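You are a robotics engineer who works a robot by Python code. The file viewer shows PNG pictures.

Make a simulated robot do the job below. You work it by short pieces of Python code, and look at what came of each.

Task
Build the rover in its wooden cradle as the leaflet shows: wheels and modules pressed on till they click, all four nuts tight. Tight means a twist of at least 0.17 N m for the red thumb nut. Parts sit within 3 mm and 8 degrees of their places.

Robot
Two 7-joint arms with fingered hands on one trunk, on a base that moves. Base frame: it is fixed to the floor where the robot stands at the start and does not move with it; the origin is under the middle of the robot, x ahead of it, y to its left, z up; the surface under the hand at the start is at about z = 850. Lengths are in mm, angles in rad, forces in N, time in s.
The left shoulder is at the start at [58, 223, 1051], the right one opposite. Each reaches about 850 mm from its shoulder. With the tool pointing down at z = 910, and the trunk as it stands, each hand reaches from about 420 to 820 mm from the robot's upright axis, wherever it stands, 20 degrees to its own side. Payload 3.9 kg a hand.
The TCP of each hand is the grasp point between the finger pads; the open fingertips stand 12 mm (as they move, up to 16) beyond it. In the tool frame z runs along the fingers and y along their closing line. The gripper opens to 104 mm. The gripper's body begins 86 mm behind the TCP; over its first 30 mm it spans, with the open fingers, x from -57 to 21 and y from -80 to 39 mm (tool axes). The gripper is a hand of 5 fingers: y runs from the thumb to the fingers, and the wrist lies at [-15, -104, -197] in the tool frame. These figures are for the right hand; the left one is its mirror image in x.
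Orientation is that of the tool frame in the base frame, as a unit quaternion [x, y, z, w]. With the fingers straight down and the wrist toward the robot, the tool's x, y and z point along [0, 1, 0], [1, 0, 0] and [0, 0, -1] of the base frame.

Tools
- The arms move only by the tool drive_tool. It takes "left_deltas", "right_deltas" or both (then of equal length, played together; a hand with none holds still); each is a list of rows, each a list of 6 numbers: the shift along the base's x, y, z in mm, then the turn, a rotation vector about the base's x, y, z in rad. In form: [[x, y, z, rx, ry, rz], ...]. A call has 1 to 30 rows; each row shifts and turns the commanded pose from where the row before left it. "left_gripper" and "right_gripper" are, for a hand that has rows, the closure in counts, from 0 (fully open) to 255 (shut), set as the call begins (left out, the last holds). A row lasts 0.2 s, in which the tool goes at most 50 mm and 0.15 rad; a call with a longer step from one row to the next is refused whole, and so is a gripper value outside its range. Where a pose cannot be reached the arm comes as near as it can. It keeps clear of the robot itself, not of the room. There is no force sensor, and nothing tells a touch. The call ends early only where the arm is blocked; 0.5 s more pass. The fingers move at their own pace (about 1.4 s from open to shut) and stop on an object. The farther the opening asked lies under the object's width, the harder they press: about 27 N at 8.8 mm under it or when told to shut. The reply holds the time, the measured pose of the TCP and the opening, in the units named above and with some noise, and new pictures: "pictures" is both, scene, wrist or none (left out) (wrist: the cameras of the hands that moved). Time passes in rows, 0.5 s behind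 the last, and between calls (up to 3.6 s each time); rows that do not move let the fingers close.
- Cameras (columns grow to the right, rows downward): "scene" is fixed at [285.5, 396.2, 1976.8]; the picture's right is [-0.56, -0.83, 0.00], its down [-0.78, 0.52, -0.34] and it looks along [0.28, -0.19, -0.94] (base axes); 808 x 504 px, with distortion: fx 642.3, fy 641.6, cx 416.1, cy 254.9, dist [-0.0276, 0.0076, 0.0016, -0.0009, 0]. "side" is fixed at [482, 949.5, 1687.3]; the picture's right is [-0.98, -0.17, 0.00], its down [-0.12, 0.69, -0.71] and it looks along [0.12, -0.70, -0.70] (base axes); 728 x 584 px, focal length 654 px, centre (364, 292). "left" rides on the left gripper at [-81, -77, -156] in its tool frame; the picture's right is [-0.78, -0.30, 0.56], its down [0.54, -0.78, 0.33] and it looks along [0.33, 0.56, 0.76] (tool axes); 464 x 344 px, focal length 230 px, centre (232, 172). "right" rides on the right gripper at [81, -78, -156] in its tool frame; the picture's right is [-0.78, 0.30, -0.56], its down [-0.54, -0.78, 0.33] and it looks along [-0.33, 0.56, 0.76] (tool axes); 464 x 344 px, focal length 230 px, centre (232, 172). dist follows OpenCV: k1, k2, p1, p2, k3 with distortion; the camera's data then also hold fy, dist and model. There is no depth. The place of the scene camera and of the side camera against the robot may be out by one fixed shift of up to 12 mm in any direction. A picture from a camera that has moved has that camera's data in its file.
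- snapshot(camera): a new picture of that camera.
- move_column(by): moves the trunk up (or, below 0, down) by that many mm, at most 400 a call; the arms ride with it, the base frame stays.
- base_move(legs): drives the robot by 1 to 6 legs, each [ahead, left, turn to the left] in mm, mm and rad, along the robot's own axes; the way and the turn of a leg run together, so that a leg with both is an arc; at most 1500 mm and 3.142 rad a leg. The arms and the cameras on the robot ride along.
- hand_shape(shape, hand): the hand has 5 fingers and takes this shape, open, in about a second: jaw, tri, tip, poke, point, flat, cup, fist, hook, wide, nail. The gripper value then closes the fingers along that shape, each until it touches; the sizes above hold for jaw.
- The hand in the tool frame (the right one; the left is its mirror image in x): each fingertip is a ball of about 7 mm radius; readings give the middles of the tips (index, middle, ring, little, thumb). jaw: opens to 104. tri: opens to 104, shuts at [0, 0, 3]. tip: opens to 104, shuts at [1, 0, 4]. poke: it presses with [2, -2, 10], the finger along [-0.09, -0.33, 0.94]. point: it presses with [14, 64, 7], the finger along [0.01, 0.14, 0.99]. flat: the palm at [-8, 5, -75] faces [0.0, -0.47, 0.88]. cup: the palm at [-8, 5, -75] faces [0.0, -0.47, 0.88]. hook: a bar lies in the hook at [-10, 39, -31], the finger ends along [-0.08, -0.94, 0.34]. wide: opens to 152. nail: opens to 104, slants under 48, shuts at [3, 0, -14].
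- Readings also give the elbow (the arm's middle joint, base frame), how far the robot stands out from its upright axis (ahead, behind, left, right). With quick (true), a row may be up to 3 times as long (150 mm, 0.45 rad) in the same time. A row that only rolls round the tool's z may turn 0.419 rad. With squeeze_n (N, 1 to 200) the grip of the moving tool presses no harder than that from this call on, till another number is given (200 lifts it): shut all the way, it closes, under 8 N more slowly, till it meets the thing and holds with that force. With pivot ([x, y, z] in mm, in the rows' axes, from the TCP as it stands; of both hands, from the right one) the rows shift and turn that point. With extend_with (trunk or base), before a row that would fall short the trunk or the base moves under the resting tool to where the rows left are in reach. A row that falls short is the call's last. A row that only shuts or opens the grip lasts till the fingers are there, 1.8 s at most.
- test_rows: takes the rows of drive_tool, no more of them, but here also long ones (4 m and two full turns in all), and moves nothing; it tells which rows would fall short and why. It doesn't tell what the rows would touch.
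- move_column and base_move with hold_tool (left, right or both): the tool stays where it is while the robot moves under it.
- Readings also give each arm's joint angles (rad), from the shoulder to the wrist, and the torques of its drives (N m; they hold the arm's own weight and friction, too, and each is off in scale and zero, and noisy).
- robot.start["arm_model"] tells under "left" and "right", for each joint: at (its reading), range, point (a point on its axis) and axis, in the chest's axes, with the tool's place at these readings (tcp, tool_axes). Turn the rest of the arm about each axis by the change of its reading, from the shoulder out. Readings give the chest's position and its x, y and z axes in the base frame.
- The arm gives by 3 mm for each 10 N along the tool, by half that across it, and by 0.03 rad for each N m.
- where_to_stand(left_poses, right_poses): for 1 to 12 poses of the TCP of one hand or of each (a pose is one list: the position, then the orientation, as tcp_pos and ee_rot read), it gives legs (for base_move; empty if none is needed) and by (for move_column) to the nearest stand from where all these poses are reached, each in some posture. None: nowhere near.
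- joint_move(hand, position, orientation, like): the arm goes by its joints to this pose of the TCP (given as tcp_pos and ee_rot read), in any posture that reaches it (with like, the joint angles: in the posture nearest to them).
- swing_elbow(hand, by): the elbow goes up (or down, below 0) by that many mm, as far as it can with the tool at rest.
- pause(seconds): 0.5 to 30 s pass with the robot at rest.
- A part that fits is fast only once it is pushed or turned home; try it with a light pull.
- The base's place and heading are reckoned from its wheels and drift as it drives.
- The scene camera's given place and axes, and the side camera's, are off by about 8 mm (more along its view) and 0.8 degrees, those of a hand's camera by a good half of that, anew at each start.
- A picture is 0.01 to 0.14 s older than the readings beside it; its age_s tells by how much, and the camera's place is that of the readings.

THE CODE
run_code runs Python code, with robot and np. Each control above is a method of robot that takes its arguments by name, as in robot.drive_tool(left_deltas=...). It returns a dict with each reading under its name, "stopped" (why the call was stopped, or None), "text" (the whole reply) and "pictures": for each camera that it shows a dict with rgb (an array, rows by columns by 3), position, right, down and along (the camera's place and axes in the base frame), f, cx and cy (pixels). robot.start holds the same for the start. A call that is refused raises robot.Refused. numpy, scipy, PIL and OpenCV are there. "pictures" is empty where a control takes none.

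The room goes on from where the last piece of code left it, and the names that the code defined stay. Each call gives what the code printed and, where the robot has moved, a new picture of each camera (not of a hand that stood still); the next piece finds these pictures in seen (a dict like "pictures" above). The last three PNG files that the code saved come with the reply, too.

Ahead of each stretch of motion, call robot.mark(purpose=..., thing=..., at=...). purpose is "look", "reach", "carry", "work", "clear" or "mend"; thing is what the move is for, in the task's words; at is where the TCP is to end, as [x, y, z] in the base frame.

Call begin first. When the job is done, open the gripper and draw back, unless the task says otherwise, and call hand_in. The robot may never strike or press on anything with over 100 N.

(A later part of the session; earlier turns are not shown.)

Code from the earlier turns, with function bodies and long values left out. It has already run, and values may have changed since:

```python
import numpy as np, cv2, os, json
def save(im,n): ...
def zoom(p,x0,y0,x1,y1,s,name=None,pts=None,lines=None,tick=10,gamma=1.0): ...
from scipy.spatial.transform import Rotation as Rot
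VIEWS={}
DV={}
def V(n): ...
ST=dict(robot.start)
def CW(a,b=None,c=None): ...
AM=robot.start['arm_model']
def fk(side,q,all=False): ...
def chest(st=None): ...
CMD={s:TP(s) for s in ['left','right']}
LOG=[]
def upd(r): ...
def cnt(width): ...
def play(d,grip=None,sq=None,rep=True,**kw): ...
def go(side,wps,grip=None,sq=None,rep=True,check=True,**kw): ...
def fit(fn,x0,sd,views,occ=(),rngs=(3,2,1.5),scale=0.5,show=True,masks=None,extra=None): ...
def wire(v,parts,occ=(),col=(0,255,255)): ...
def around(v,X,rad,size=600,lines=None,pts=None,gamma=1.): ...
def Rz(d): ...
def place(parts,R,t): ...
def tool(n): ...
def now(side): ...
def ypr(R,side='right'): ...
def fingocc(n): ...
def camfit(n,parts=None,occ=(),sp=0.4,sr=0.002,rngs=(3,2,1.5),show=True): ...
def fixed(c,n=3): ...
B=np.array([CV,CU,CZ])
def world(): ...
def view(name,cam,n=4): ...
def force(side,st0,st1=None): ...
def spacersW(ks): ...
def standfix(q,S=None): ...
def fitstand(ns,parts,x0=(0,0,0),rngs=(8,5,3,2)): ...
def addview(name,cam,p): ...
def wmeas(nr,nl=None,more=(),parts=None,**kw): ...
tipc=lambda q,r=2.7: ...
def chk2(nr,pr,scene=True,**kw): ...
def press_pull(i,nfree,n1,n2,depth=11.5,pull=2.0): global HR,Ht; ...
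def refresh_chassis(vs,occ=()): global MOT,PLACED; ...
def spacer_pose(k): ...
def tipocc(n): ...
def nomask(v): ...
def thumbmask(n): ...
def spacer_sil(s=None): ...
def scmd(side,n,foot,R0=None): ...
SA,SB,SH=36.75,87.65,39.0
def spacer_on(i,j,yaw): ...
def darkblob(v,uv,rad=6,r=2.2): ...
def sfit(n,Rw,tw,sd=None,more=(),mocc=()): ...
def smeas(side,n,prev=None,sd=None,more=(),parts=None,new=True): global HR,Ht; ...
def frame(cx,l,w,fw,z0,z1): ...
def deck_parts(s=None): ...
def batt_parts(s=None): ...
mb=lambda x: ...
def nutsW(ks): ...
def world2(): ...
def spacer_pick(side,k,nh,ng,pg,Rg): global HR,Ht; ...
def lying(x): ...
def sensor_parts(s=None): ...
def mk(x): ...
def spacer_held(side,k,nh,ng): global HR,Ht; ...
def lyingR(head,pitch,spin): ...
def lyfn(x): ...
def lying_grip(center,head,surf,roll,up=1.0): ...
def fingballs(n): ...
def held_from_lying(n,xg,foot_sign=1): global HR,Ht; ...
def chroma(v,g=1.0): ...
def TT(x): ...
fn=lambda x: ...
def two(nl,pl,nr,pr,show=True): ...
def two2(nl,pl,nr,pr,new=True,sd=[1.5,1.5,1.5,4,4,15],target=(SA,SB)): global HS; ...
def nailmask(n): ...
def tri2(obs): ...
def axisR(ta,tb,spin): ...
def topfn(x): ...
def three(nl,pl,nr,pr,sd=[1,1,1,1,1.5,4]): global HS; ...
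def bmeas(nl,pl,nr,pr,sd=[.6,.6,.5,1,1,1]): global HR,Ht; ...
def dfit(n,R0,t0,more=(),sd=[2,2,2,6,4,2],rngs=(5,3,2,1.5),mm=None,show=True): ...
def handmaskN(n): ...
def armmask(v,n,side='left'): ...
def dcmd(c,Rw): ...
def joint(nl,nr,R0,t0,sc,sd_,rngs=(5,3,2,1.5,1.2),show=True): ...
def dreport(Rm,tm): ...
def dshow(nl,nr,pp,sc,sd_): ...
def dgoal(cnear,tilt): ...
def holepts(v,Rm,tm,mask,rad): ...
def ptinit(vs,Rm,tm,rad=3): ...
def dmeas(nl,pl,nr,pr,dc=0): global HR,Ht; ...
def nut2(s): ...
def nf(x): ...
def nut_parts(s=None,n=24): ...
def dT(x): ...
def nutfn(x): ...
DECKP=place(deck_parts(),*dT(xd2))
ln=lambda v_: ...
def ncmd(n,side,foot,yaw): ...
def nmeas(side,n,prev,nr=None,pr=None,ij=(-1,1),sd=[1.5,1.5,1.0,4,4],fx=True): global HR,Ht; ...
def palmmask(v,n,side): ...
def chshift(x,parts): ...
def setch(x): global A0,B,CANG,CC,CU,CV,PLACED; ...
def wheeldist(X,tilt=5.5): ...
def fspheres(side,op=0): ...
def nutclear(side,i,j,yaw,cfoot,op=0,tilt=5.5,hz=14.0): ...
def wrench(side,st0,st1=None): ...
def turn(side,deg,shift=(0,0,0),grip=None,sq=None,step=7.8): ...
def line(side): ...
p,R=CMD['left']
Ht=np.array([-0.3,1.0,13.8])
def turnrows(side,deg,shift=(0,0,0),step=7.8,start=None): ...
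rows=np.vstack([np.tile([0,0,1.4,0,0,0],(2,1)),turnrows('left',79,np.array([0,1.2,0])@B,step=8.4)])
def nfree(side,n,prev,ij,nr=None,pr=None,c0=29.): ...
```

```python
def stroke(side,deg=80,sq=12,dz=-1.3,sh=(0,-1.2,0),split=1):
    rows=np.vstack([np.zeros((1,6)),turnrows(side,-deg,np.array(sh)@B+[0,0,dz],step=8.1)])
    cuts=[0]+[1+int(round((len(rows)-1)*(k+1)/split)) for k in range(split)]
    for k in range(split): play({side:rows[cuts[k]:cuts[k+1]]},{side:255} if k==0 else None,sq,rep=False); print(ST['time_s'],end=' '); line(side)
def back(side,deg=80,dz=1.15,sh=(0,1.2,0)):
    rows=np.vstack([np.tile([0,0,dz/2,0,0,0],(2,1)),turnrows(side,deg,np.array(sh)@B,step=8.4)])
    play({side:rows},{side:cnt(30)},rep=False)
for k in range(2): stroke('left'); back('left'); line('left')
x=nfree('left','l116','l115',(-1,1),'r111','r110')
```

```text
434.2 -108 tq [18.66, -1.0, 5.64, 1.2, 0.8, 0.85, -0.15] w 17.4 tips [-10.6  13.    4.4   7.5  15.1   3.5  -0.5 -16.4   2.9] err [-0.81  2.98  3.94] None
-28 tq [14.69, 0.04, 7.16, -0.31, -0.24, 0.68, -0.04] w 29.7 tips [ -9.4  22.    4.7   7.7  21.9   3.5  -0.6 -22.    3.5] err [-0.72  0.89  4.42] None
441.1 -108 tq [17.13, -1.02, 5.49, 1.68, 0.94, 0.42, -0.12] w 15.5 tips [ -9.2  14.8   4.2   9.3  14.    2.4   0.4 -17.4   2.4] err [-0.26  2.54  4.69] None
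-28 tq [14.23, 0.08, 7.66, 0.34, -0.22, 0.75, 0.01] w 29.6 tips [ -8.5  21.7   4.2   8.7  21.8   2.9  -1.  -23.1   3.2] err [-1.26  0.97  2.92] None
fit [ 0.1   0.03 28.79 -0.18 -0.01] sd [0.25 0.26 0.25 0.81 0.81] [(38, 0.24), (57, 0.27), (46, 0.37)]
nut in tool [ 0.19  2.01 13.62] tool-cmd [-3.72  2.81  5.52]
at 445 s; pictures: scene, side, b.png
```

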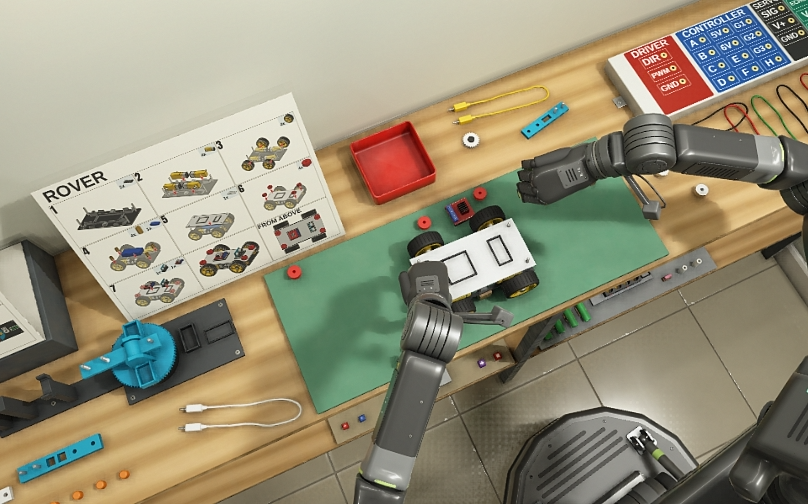

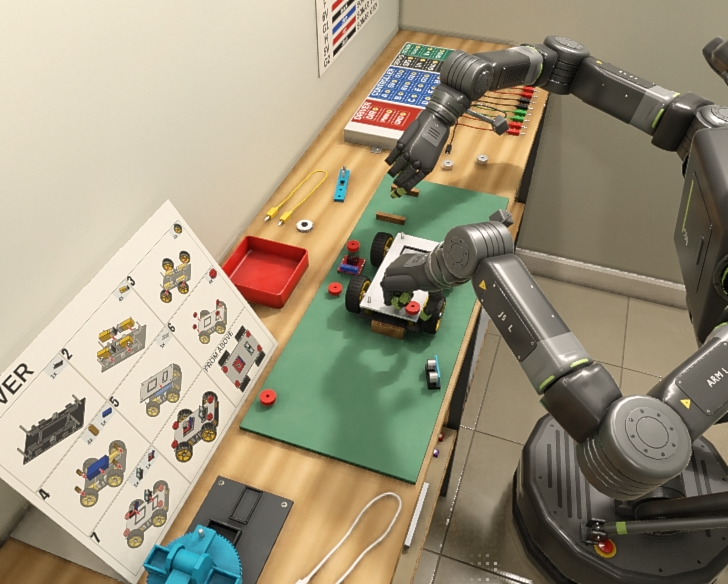

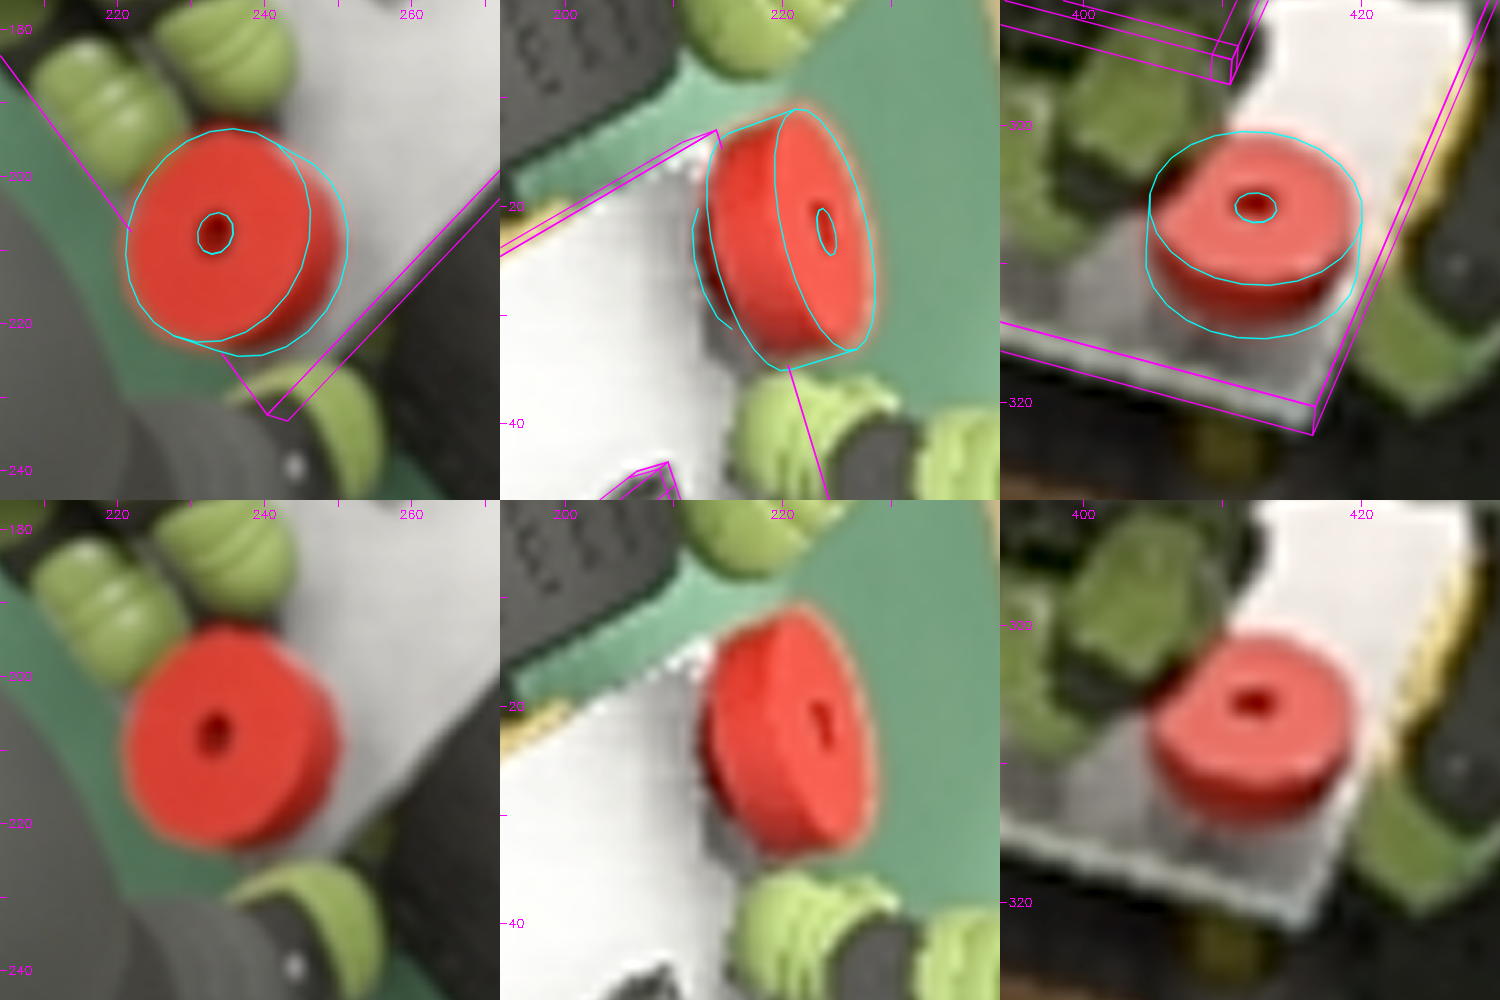

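```python
p,R=CMD['left']; d0=R@np.array([0.4,0.9,0])
def stroke(side,deg=80,sq=12,dz=-1.3,sh=(0,-0.4,0),split=1,pre=(0,0,0)):
    rows=np.vstack([np.r_[pre,0,0,0][None],np.zeros((1,6)),turnrows(side,-deg,np.array(sh)@B+[0,0,dz],step=8.1)])
    cuts=[0]+[2+int(round((len(rows)-2)*(k+1)/split)) for k in range(split)]
    for k in range(split): play({side:rows[cuts[k]:cuts[k+1]]},{side:255} if k==0 else None,sq,rep=False); print(ST['time_s'],end=' '); line(side)
def back(side,deg=80,dz=1.1,sh=(0,0.4,0)):
    rows=np.vstack([np.tile([0,0,dz/2,0,0,0],(2,1)),turnrows(side,deg,np.array(sh)@B,step=8.4)])
    play({side:rows},{side:cnt(30)},rep=False)
NSTROKE=3
for k in range(3):
    stroke('left',pre=d0 if k==0 else (0,0,0)); NSTROKE+=1
    if ST['left_joint torques'][6]<-0.22: print('torque up'); break
    back('left')
else: x=nfree('left','l117','l116',(-1,1),'r112','r111',c0=28.2)
```

```text
447.6 -108 tq [18.15, -0.49, 5.73, 0.98, 0.65, 0.55, -0.08] w 13.9 tips [ -8.8  14.4   4.8   9.1  12.7   3.6   0.4 -17.1   3.3] err [-1.26  2.34  3.86] None
454.5 -108 tq [18.4, -0.45, 6.07, 0.97, 0.63, 0.6, -0.06] w 16.8 tips [ -9.6  14.5   3.1   8.   14.9   4.2  -0.8 -16.    3.3] err [-0.56  2.16  3.84] None
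461.4 -108 tq [18.13, -0.67, 6.01, 1.16, 0.53, 0.49, -0.13] w 14.9 tips [ -8.6  15.3   5.    9.1  13.4   4.2  -1.2 -16.4   2.6] err [-1.15  1.71  5.39] None
fit [ 0.07  0.09 28.28 -0.12 -0.08] sd [0.25 0.25 0.25 0.8  0.8 ] [(45, 0.25), (58, 0.38), (42, 0.36)]
nut in tool [-0.63  1.08 13.83] tool-cmd [-3.62  3.29  5.8 ]
at 465 s; pictures: scene, side, b.png
```

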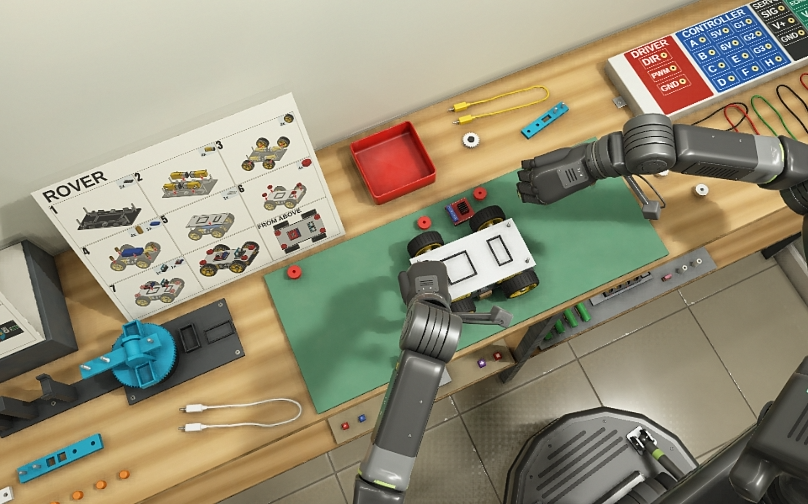

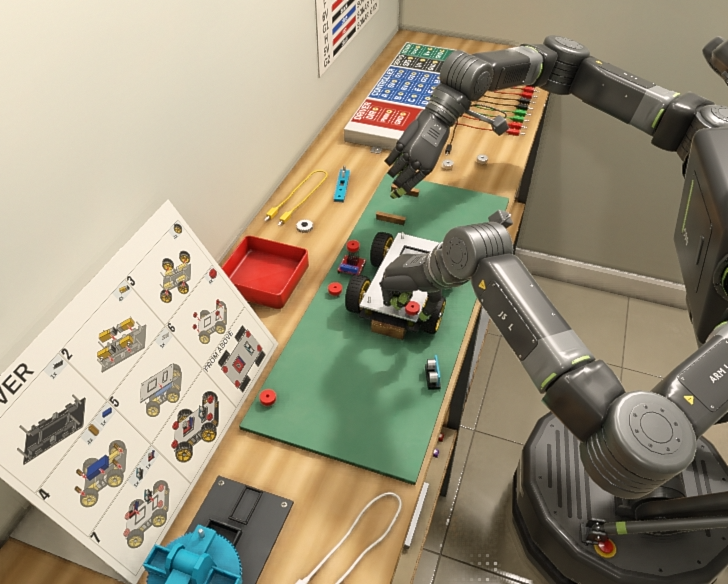

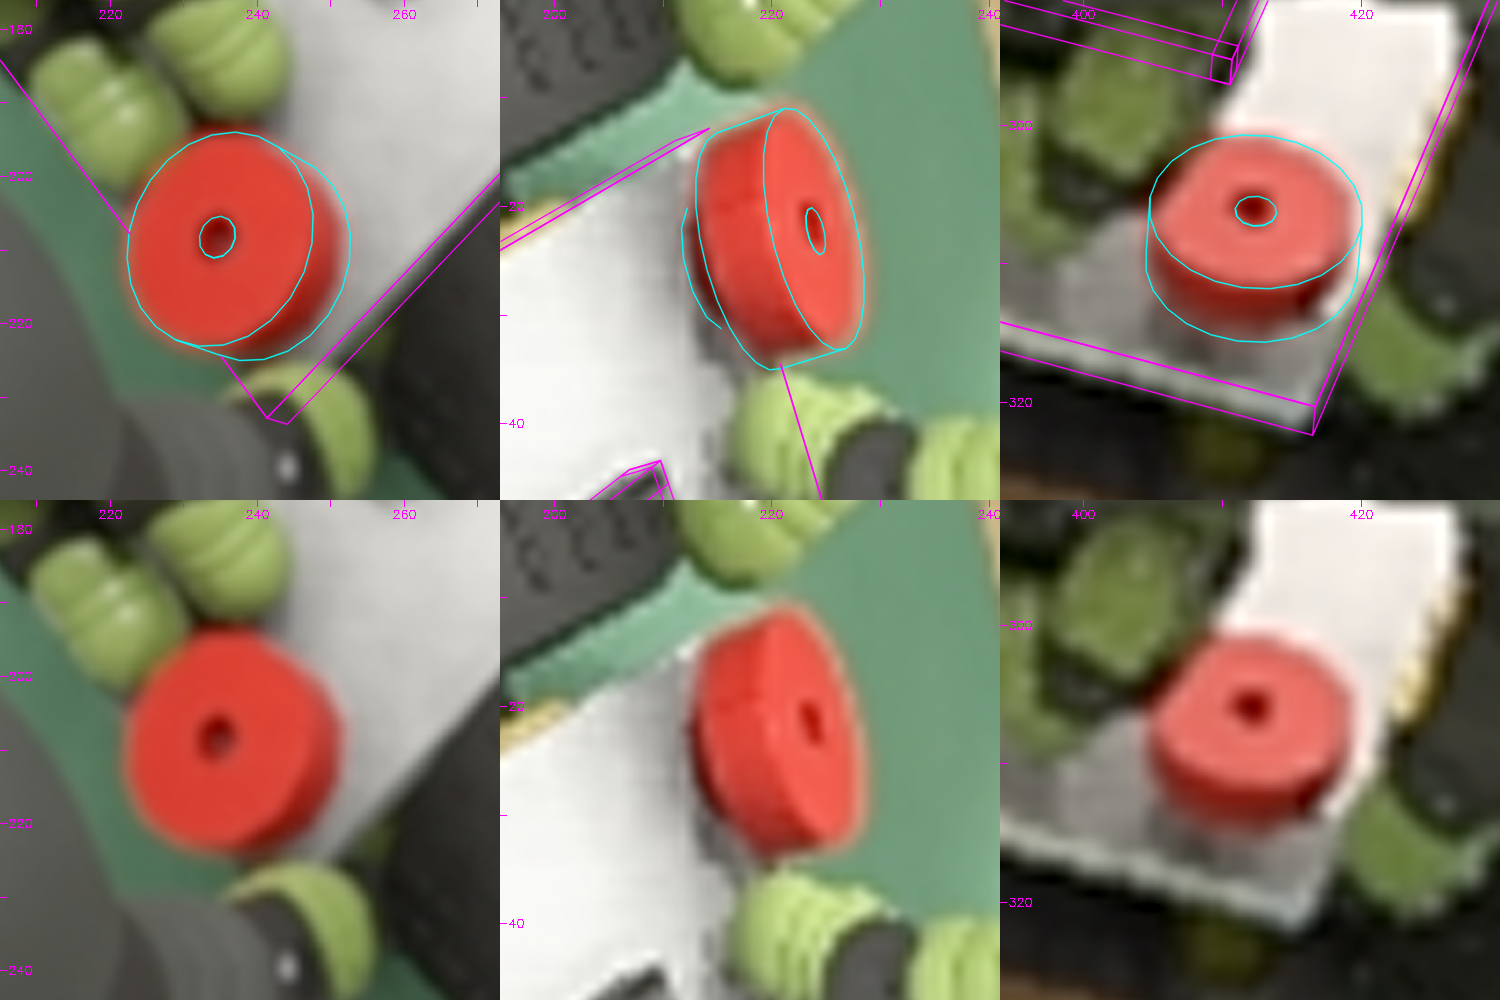

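```python
for k in range(4):
    stroke('left'); NSTROKE+=1
    if ST['left_joint torques'][6]<-0.19: print('torque up'); break
    back('left')
else: x=nfree('left','l118','l117',(-1,1),'r113','r112',c0=27.6)
print(NSTROKE)
```

```text
468.3 -108 tq [17.83, -1.34, 6.94, 1.08, 0.88, 0.82, -0.09] w 16.5 tips [ -8.7  16.2   4.2   9.9  13.9   3.3  -0.2 -16.5   3.2] err [0.26 1.52 5.53] None
475.2 -108 tq [18.32, -1.18, 6.26, 0.33, 0.57, 1.27, -0.18] w 17.9 tips [ -9.2  15.    4.   10.1  16.1   2.6  -1.  -16.1   3. ] err [0.21 1.54 5.7 ] None
482.5 -108 tq [16.79, -0.7, 4.99, 1.25, 0.71, -0.17, -0.02] w 16.1 tips [ -8.1  14.8   3.7   8.2  13.6   4.    1.2 -17.7   3.3] err [0.76 0.35 6.13] None
489.6 -108 tq [17.17, -1.2, 6.82, 1.04, 1.16, 0.51, -0.07] w 16.5 tips [ -9.3  15.3   3.6   9.4  13.3   3.2  -1.  -16.1   2.7] err [-0.34  2.16  7.49] None
fit [ 0.19  0.13 27.63 -0.11  0.07] sd [0.25 0.25 0.24 0.8  0.8 ] [(46, 0.26), (58, 0.26), (42, 0.38)]
nut in tool [-0.94  1.4  16.03] tool-cmd [-3.74  3.84  8.13]
10
at 493 s; pictures: scene, side, b.png
```

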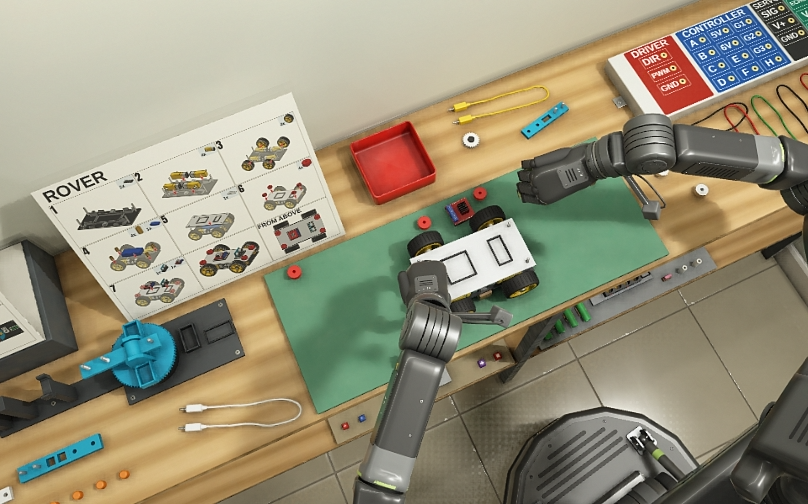

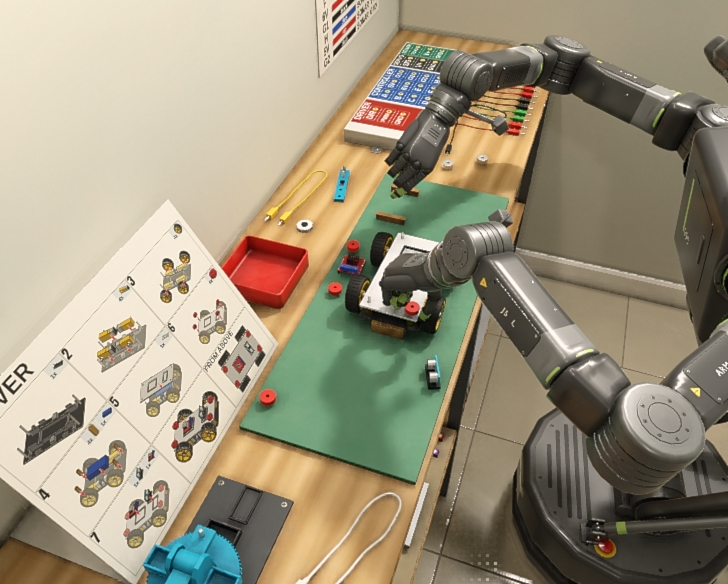

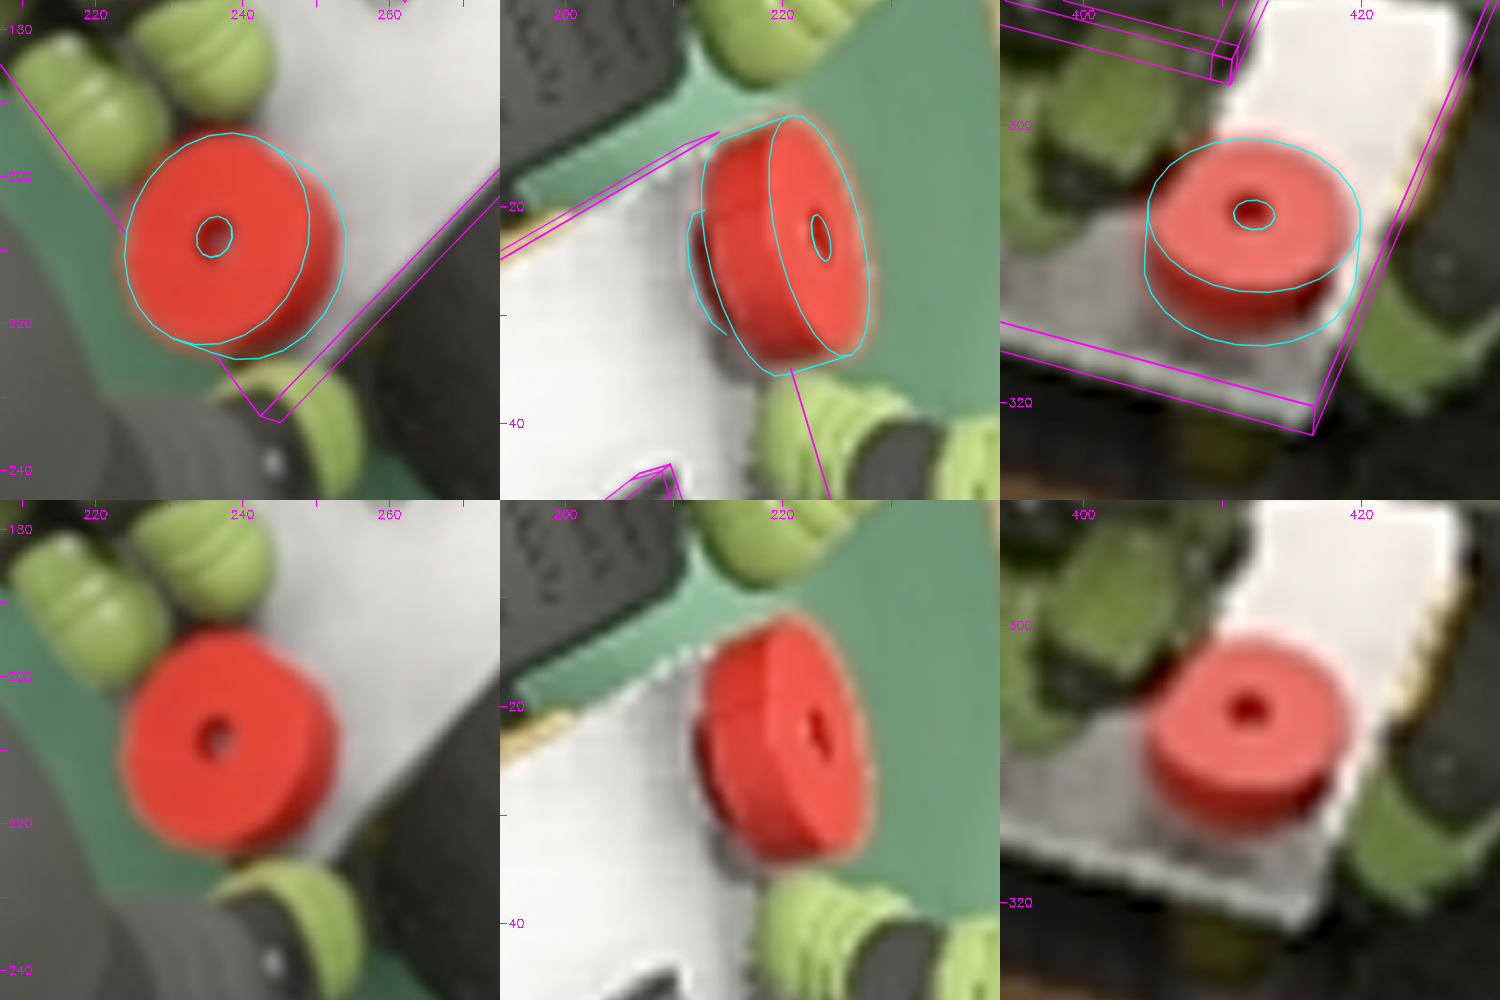

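```python
for n in('l115','l116','l117','l118'): print(n,VIEWS[n]['st']['left_joint torques'],np.round(VIEWS[n]['st']['left_joint angles'],2),force('left',VIEWS['l115']['st'],VIEWS[n]['st']),np.array(VIEWS[n]['st']['left_tcp_pos'])-VIEWS[n]['cmd'][0],VIEWS[n]['st'].get('chest_pos'))
print([k for k in ST])
print([ (l['time_s'],l['stopped']) for l in LOG[-22:] if 'time_s' in l and l.get('stopped')])
```

```text
l115 [14.05, 1.02, 7.37, 0.89, -0.25, 0.6, 0.02] [ 1.66  0.9  -1.24  1.83  1.35 -1.23  0.45] [0. 0. 0.] [-1.5   1.66  4.57] None
l116 [14.23, 0.08, 7.66, 0.34, -0.22, 0.75, 0.01] [ 1.71  0.92 -1.3   1.84  1.37 -1.21  0.46] [ 1.31 -0.43  0.16] [-1.3   0.46  4.07] None
l117 [14.74, -0.15, 7.36, -0.35, -0.32, 0.58, 0.0] [ 1.76  0.92 -1.36  1.83  1.39 -1.17  0.46] [ 2.11  0.4  -0.09] [-1.79  2.23  5.77] None
l118 [15.0, -1.31, 7.27, 0.08, -0.24, 0.74, 0.0] [ 1.83  0.93 -1.47  1.83  1.42 -1.12  0.48] [ 2.23 -1.07 -0.35] [-1.39  1.73  6.67] None
['stopped', 'text', 'time_s', 'left_tcp_pos', 'left_ee_rot', 'left_width', 'left_shape', 'left_fingertips', 'left_joint angles', 'left_joint torques', 'left_elbow', 'right_tcp_pos', 'right_ee_rot', 'right_width', 'right_shape', 'right_fingertips', 'right_joint angles', 'right_joint torques', 'right_elbow', 'trunk travel left (down, up)', 'robot x, y, heading', 'stands out', 'chest position', 'chest axes', 'pictures', 'arm_model', 'right hand out of reach, approached as far as the arm can', "right joints allow a turn about the tool's z of", "left joints allow a turn about the tool's z of", 'taken']
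[]
at 493 s; pictures: none, as the robot has not moved
```

```python
p,R=CMD['left']; d0=R@np.array([-0.6,0.4,2.0])
stroke('left',sq=18,pre=d0,split=2,dz=-0.8); NSTROKE+=1
view('l119','left',n=5); DV['l119']=DV['l114'].copy(); v=V('l119'); X=CW(-SA,SB,38)
save(np.hstack([around(V('l114'),X,24,600,gamma=.7),around(v,X,24,600,gamma=.7)]),'b.png')
```

```text
495.3 -68 tq [15.94, -0.09, 7.62, 0.33, 0.38, 1.23, 0.01] w 15.5 tips [ -8.4  14.7   4.4   8.9  15.3   3.3  -1.2 -15.3   2.7] err [-1.78  2.76  6.84] None
496.8 -108 tq [17.77, -2.24, 6.21, 1.03, 0.82, 1.32, -0.09] w 15.3 tips [ -8.4  14.7   4.4   8.9  15.3   3.3  -1.2 -15.3   2.7] err [-1.64  1.88  6.45] None
at 497 s; pictures: scene, left, side, b.png
```

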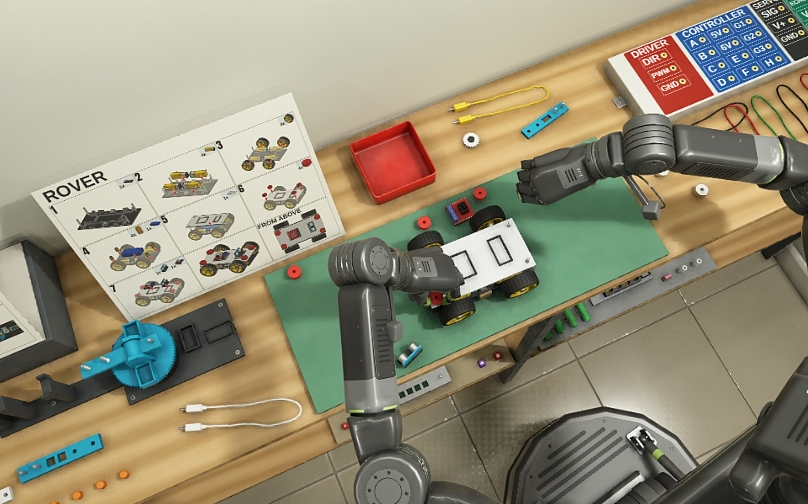

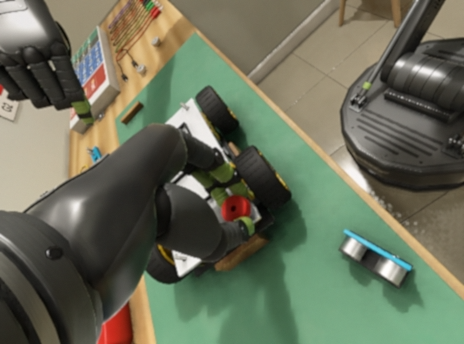

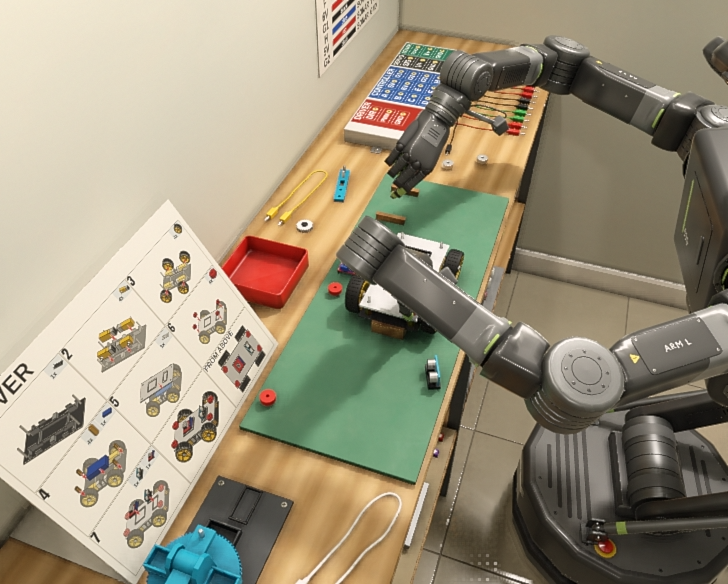

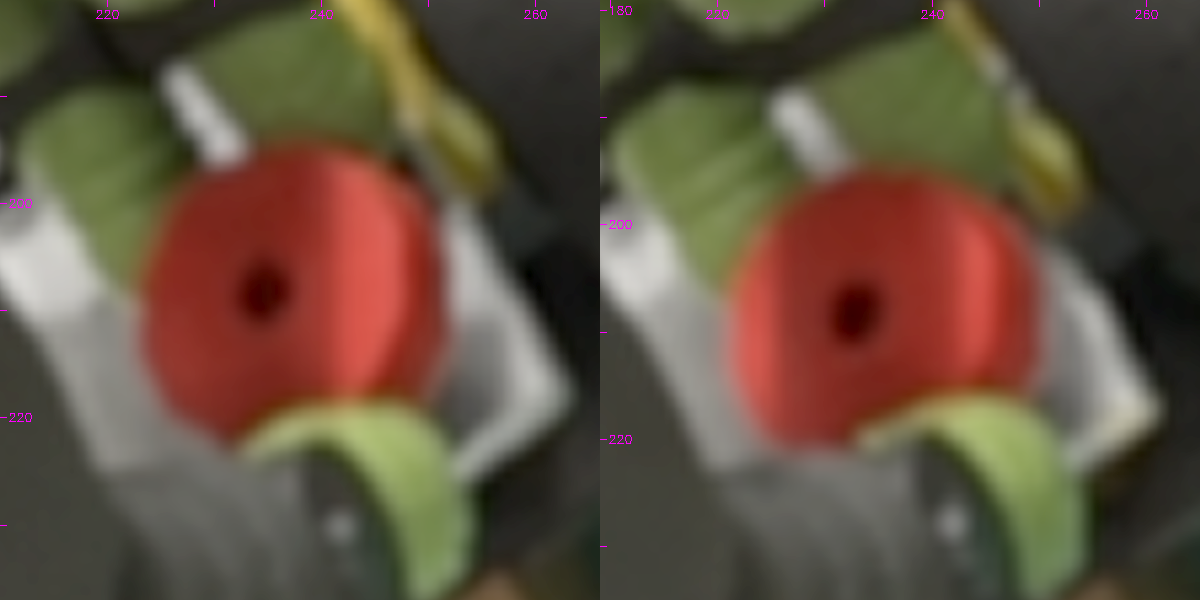

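```python
ends=[l for l in LOG if 'left_ee_rot' in l and l.get('time_s',0)>427 and abs(ypr(Rot.from_quat(l['left_ee_rot']).as_matrix(),'left')[0]+108)<3]
ends=list({l['time_s']:l for l in ends}.values())
base={'left_joint torques':np.mean([l['left_joint torques'] for l in ends[1:]],0)}
for l in ends: print(l['time_s'],wrench('left',base,l))
for k in range(3):
    back('left',dz=0.7); stroke('left',sq=18,dz=-0.8); NSTROKE+=1; w_=wrench('left',base); print('   wrench',w_)
    if abs(w_[5])>0.12: break
print(NSTROKE)
```

```text
427.9 [ 0.01  0.36 -6.43  0.04 -0.05  0.07]
434.2 [ 0.59 -0.58  0.05  0.01 -0.01 -0.03]
441.1 [-1.71 -0.64 -1.19  0.   -0.02 -0.08]
447.6 [-0.15  0.81 -0.03  0.01 -0.01  0.02]
454.5 [ 0.1   0.93  0.62  0.02 -0.01  0.05]
461.4 [-0.03  1.01  0.06  0.05 -0.03 -0.04]
468.3 [ 0.48 -0.38  1.26  0.    0.    0.02]
475.2 [ 3.11 -0.28  0.36 -0.03  0.03  0.03]
482.5 [-3.15  1.58 -1.76  0.01  0.01 -0.03]
489.6 [-0.98 -0.13  1.31 -0.06  0.03 -0.03]
496.8 [ 1.82 -2.3  -0.6   0.01  0.01  0.09]
503.7 -108 tq [17.98, -1.45, 6.93, 0.89, 0.92, 0.79, -0.09] w 16.6 tips [ -9.2  14.3   2.8   8.3  12.9   3.3  -0.6 -17.2   2.7] err [-0.94  1.2   7.69] None
   wrench [ 0.54 -0.23  1.52 -0.01  0.02  0.01]
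511.0 -108 tq [18.0, -1.95, 6.76, 0.42, 0.49, 1.15, -0.18] w 14.4 tips [ -8.7  13.    4.1   9.   14.3   3.7  -1.  -15.8   1.6] err [-0.57  0.85  6.55] None
   wrench [ 2.87 -0.24  0.46  0.03  0.02 -0.  ]
518.1 -108 tq [17.12, -0.8, 5.99, 0.23, 0.39, 0.87, -0.1] w 15.5 tips [ -8.7  13.2   3.8   8.7  14.3   4.2  -1.6 -15.4   3.5] err [-1.81  2.29  6.03] None
   wrench [ 1.76  0.95 -0.71 -0.02  0.03  0.08]
14
at 518 s; pictures: scene, side
```

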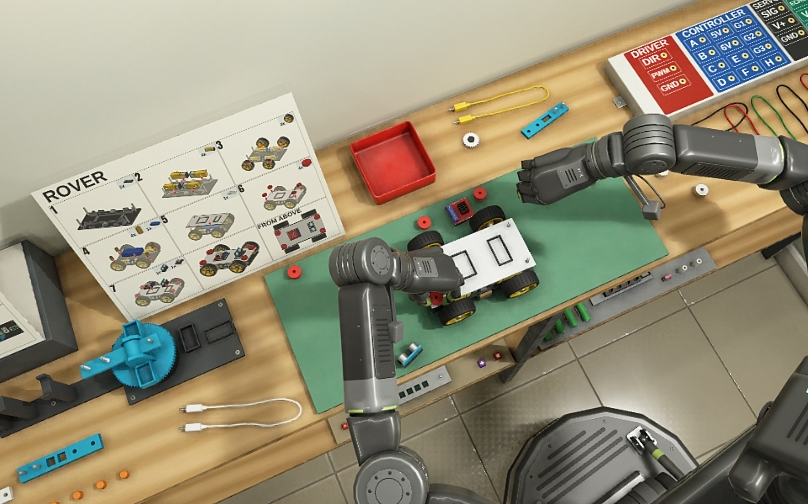

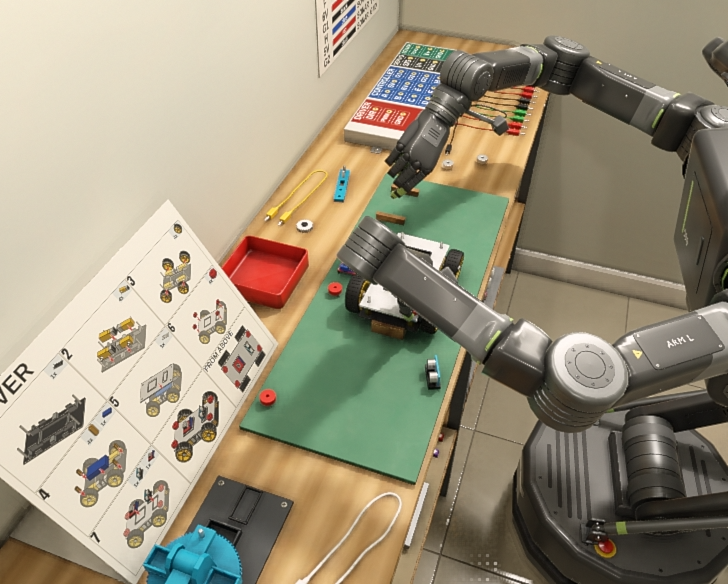

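```python
back('left',dz=0.7)
x=nfree('left','l120','l118',(-1,1),'r114','r113',c0=27.6)
X=CW(-SA,SB,34)
ims=[]
for n,m in(('l115','r110'),('l116','r111'),('l117','r112'),('l118','r113'),('l120','r114')):
    ims.append(np.vstack([around(V(n),X+[0,0,6],17,390,gamma=.8),zoom(V(m),203,5,235,37,390/32,gamma=.7)[:390,:390]]))
save(np.hstack(ims),'c.png')
```

```text
fit [ 0.3   0.01 27.03 -0.07  0.22] sd [0.25 0.26 0.26 0.8  0.8 ] [(44, 0.28), (53, 0.24), (43, 0.74)]
nut in tool [-0.15  1.81 12.99] tool-cmd [-4.41  3.68  6.91]
at 522 s; pictures: scene, left, side, b.png, c.png
```

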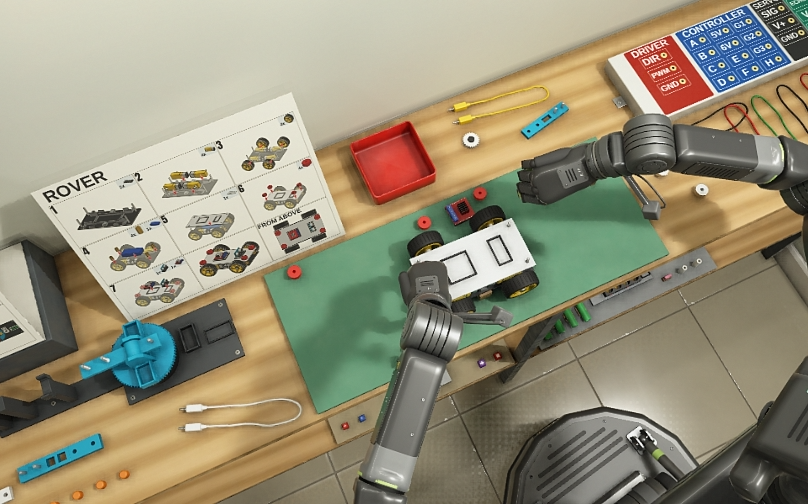

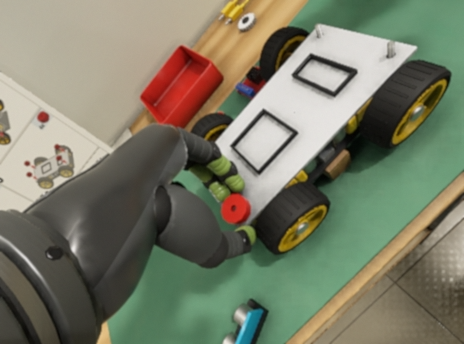

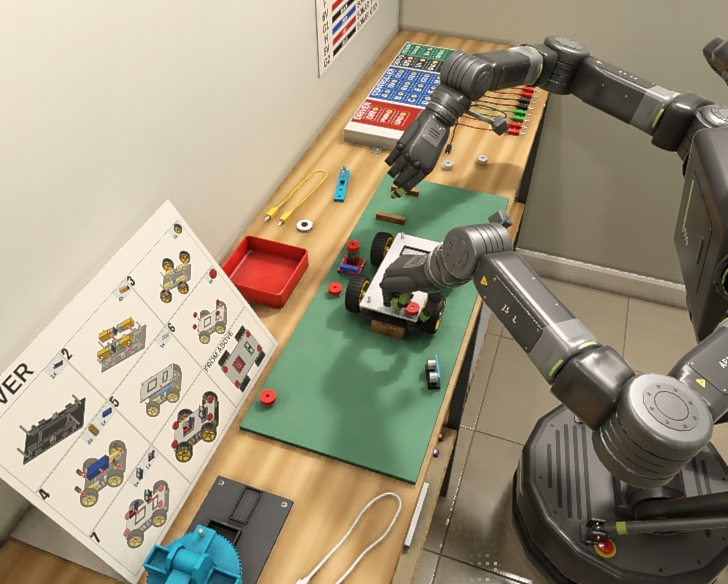

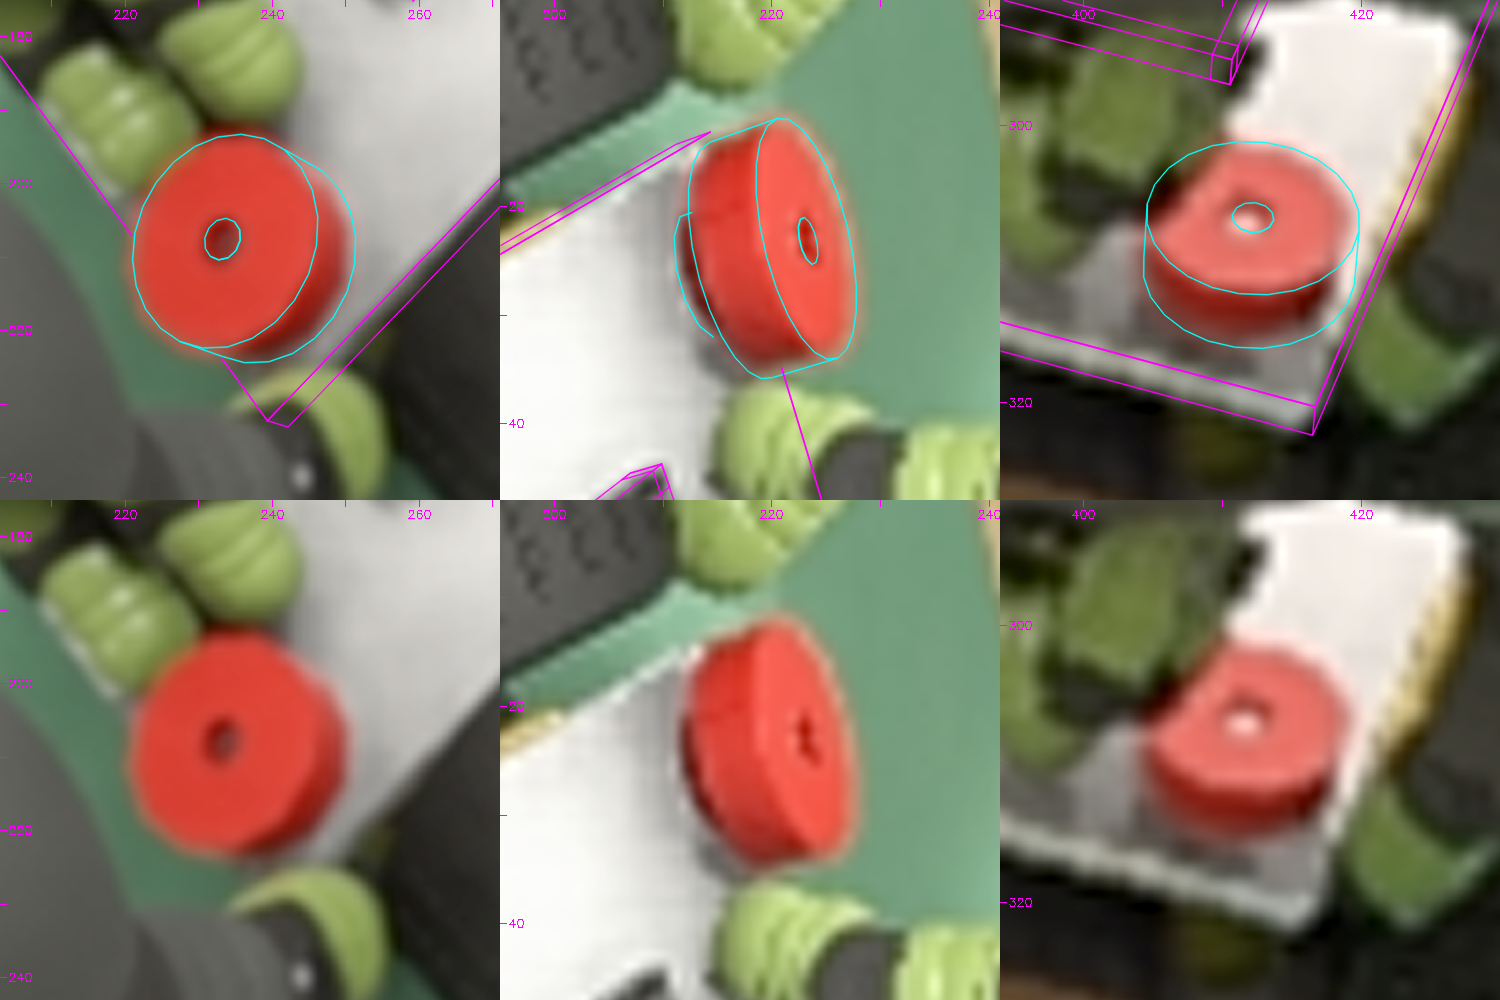

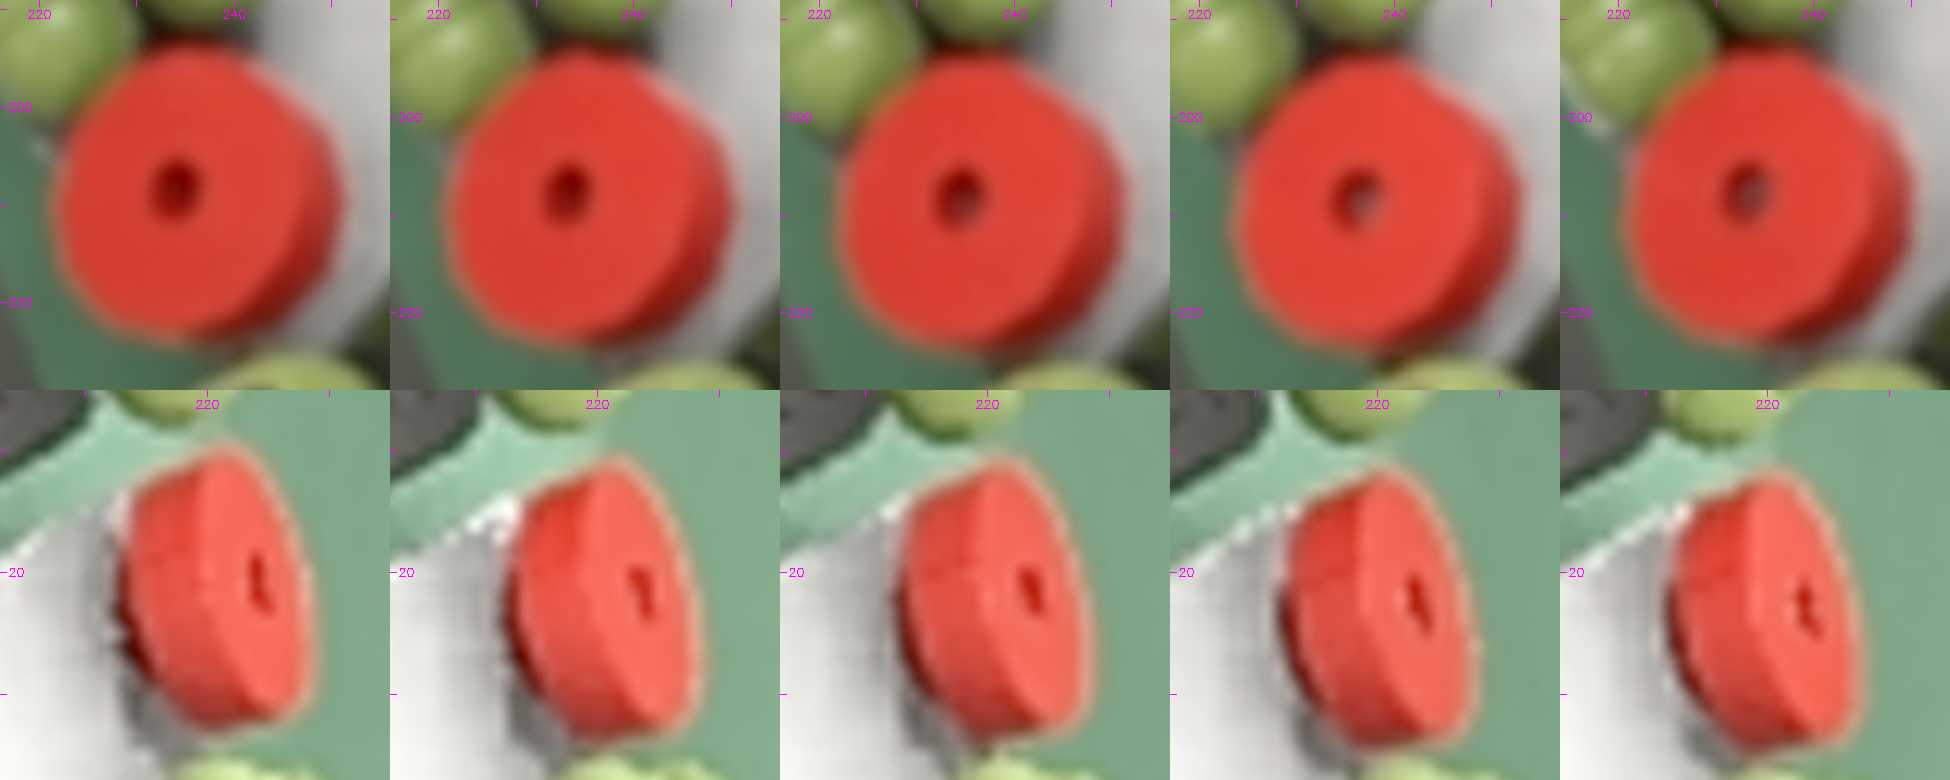

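```python
p,R=CMD['left']; d0=R@np.array([0.1,0.6,-0.6])
for k in range(4):
    stroke('left',sq=18,dz=-0.8,pre=d0 if k==0 else (0,0,0)); NSTROKE+=1; w_=wrench('left',base); print('   wrench',w_)
    if w_[5]<-0.1: break
    back('left',dz=0.7)
else: x=nfree('left','l121','l120',(-1,1),'r115','r114',c0=26.8)
print(NSTROKE)
```

```text
525.5 -108 tq [17.22, -1.8, 6.89, 0.41, 0.9, 0.66, 0.04] w 14.7 tips [ -8.4  15.1   4.1   8.7  12.8   4.4  -1.8 -17.4   2.8] err [-0.3   1.66  4.79] None
   wrench [ 0.08  0.26  1.23 -0.03  0.06  0.13]
532.6 -108 tq [18.79, -2.07, 6.64, 0.23, 0.68, 1.19, -0.19] w 15.9 tips [ -8.6  12.9   3.8  10.1  12.9   3.2  -1.6 -17.1   3.5] err [-2.01  2.13  4.48] None
   wrench [ 3.01 -0.36  1.33 -0.    0.04 -0.02]
539.9 -108 tq [17.09, -1.3, 6.46, -0.48, 0.06, 1.25, -0.38] w 14.7 tips [-10.   13.1   3.7   7.6  14.5   4.   -0.6 -17.2   2.8] err [-1.49  1.44  5.2 ] None
   wrench [ 4.99  1.3  -0.58 -0.03  0.06 -0.14]
17
at 540 s; pictures: scene, left, side
```

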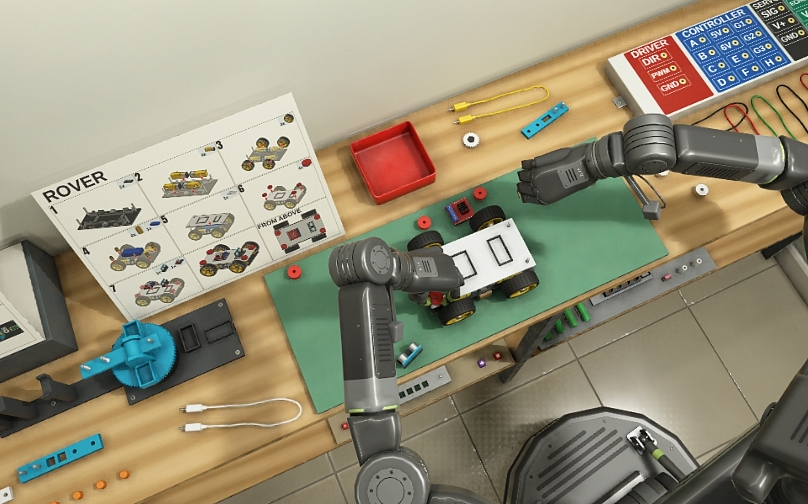

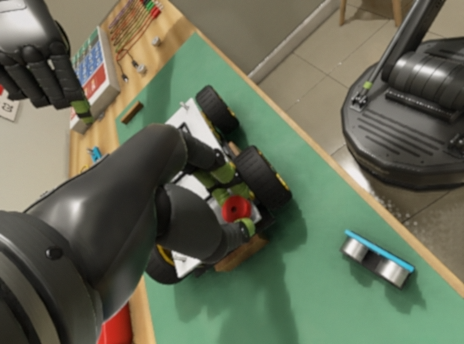

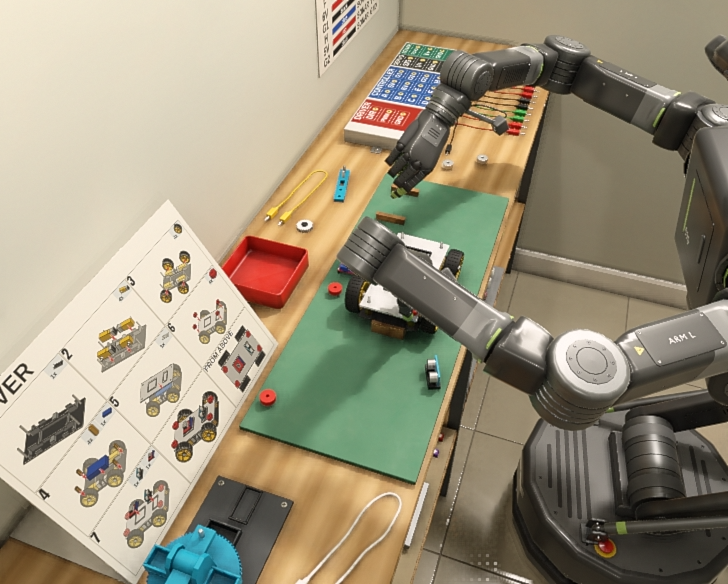

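```python
def avg(side,n=4):
    T=[ST[side+'_joint torques']]
    for k in range(n): upd(robot.pause(seconds=0.5)); T.append(ST[side+'_joint torques'])
    s=dict(ST); s[side+'_joint torques']=np.mean(T,0); print('sd',np.std(T,0)); return s
s1=avg('left',3); print(wrench('left',base,s1),s1['left_joint torques'])
def grav(side,st,par=None):
    """regressor of the drives' gravity torques: per link mass moments"""
    q=np.array(st[side+'_joint angles']); c,Rc_=chest(st); g=Rc_.T@np.array([0,0,9.81])
    m=AM[side]; R=np.eye(3); t=np.zeros(3); P=[];A=[];Rs=[]
    for k in range(7):
        a=R@np.array(m['axis'][k]); p=R@np.array(m['point'][k])+t; D=Rot.from_rotvec(a*(q[k]-m['at'][k])).as_matrix(); R=D@R; t=D@(t-p)+p; P.append(p); A.append(a); Rs.append(R)
    Y=np.zeros((7,21))
    for j in range(7):
        for k in range(j,7): Y[j,3*k:3*k+3]=np.cross(g,A[j])@Rs[k]
    return Y
print(len(LOG))
```

```text
sd [0.24 0.12 0.19 0.04 0.01 0.05 0.05]
[ 4.8   1.28 -0.6  -0.03  0.06 -0.05] [17.29 -1.18  6.27 -0.54  0.08  1.28 -0.3 ]
229
at 541 s; pictures: scene, side
```

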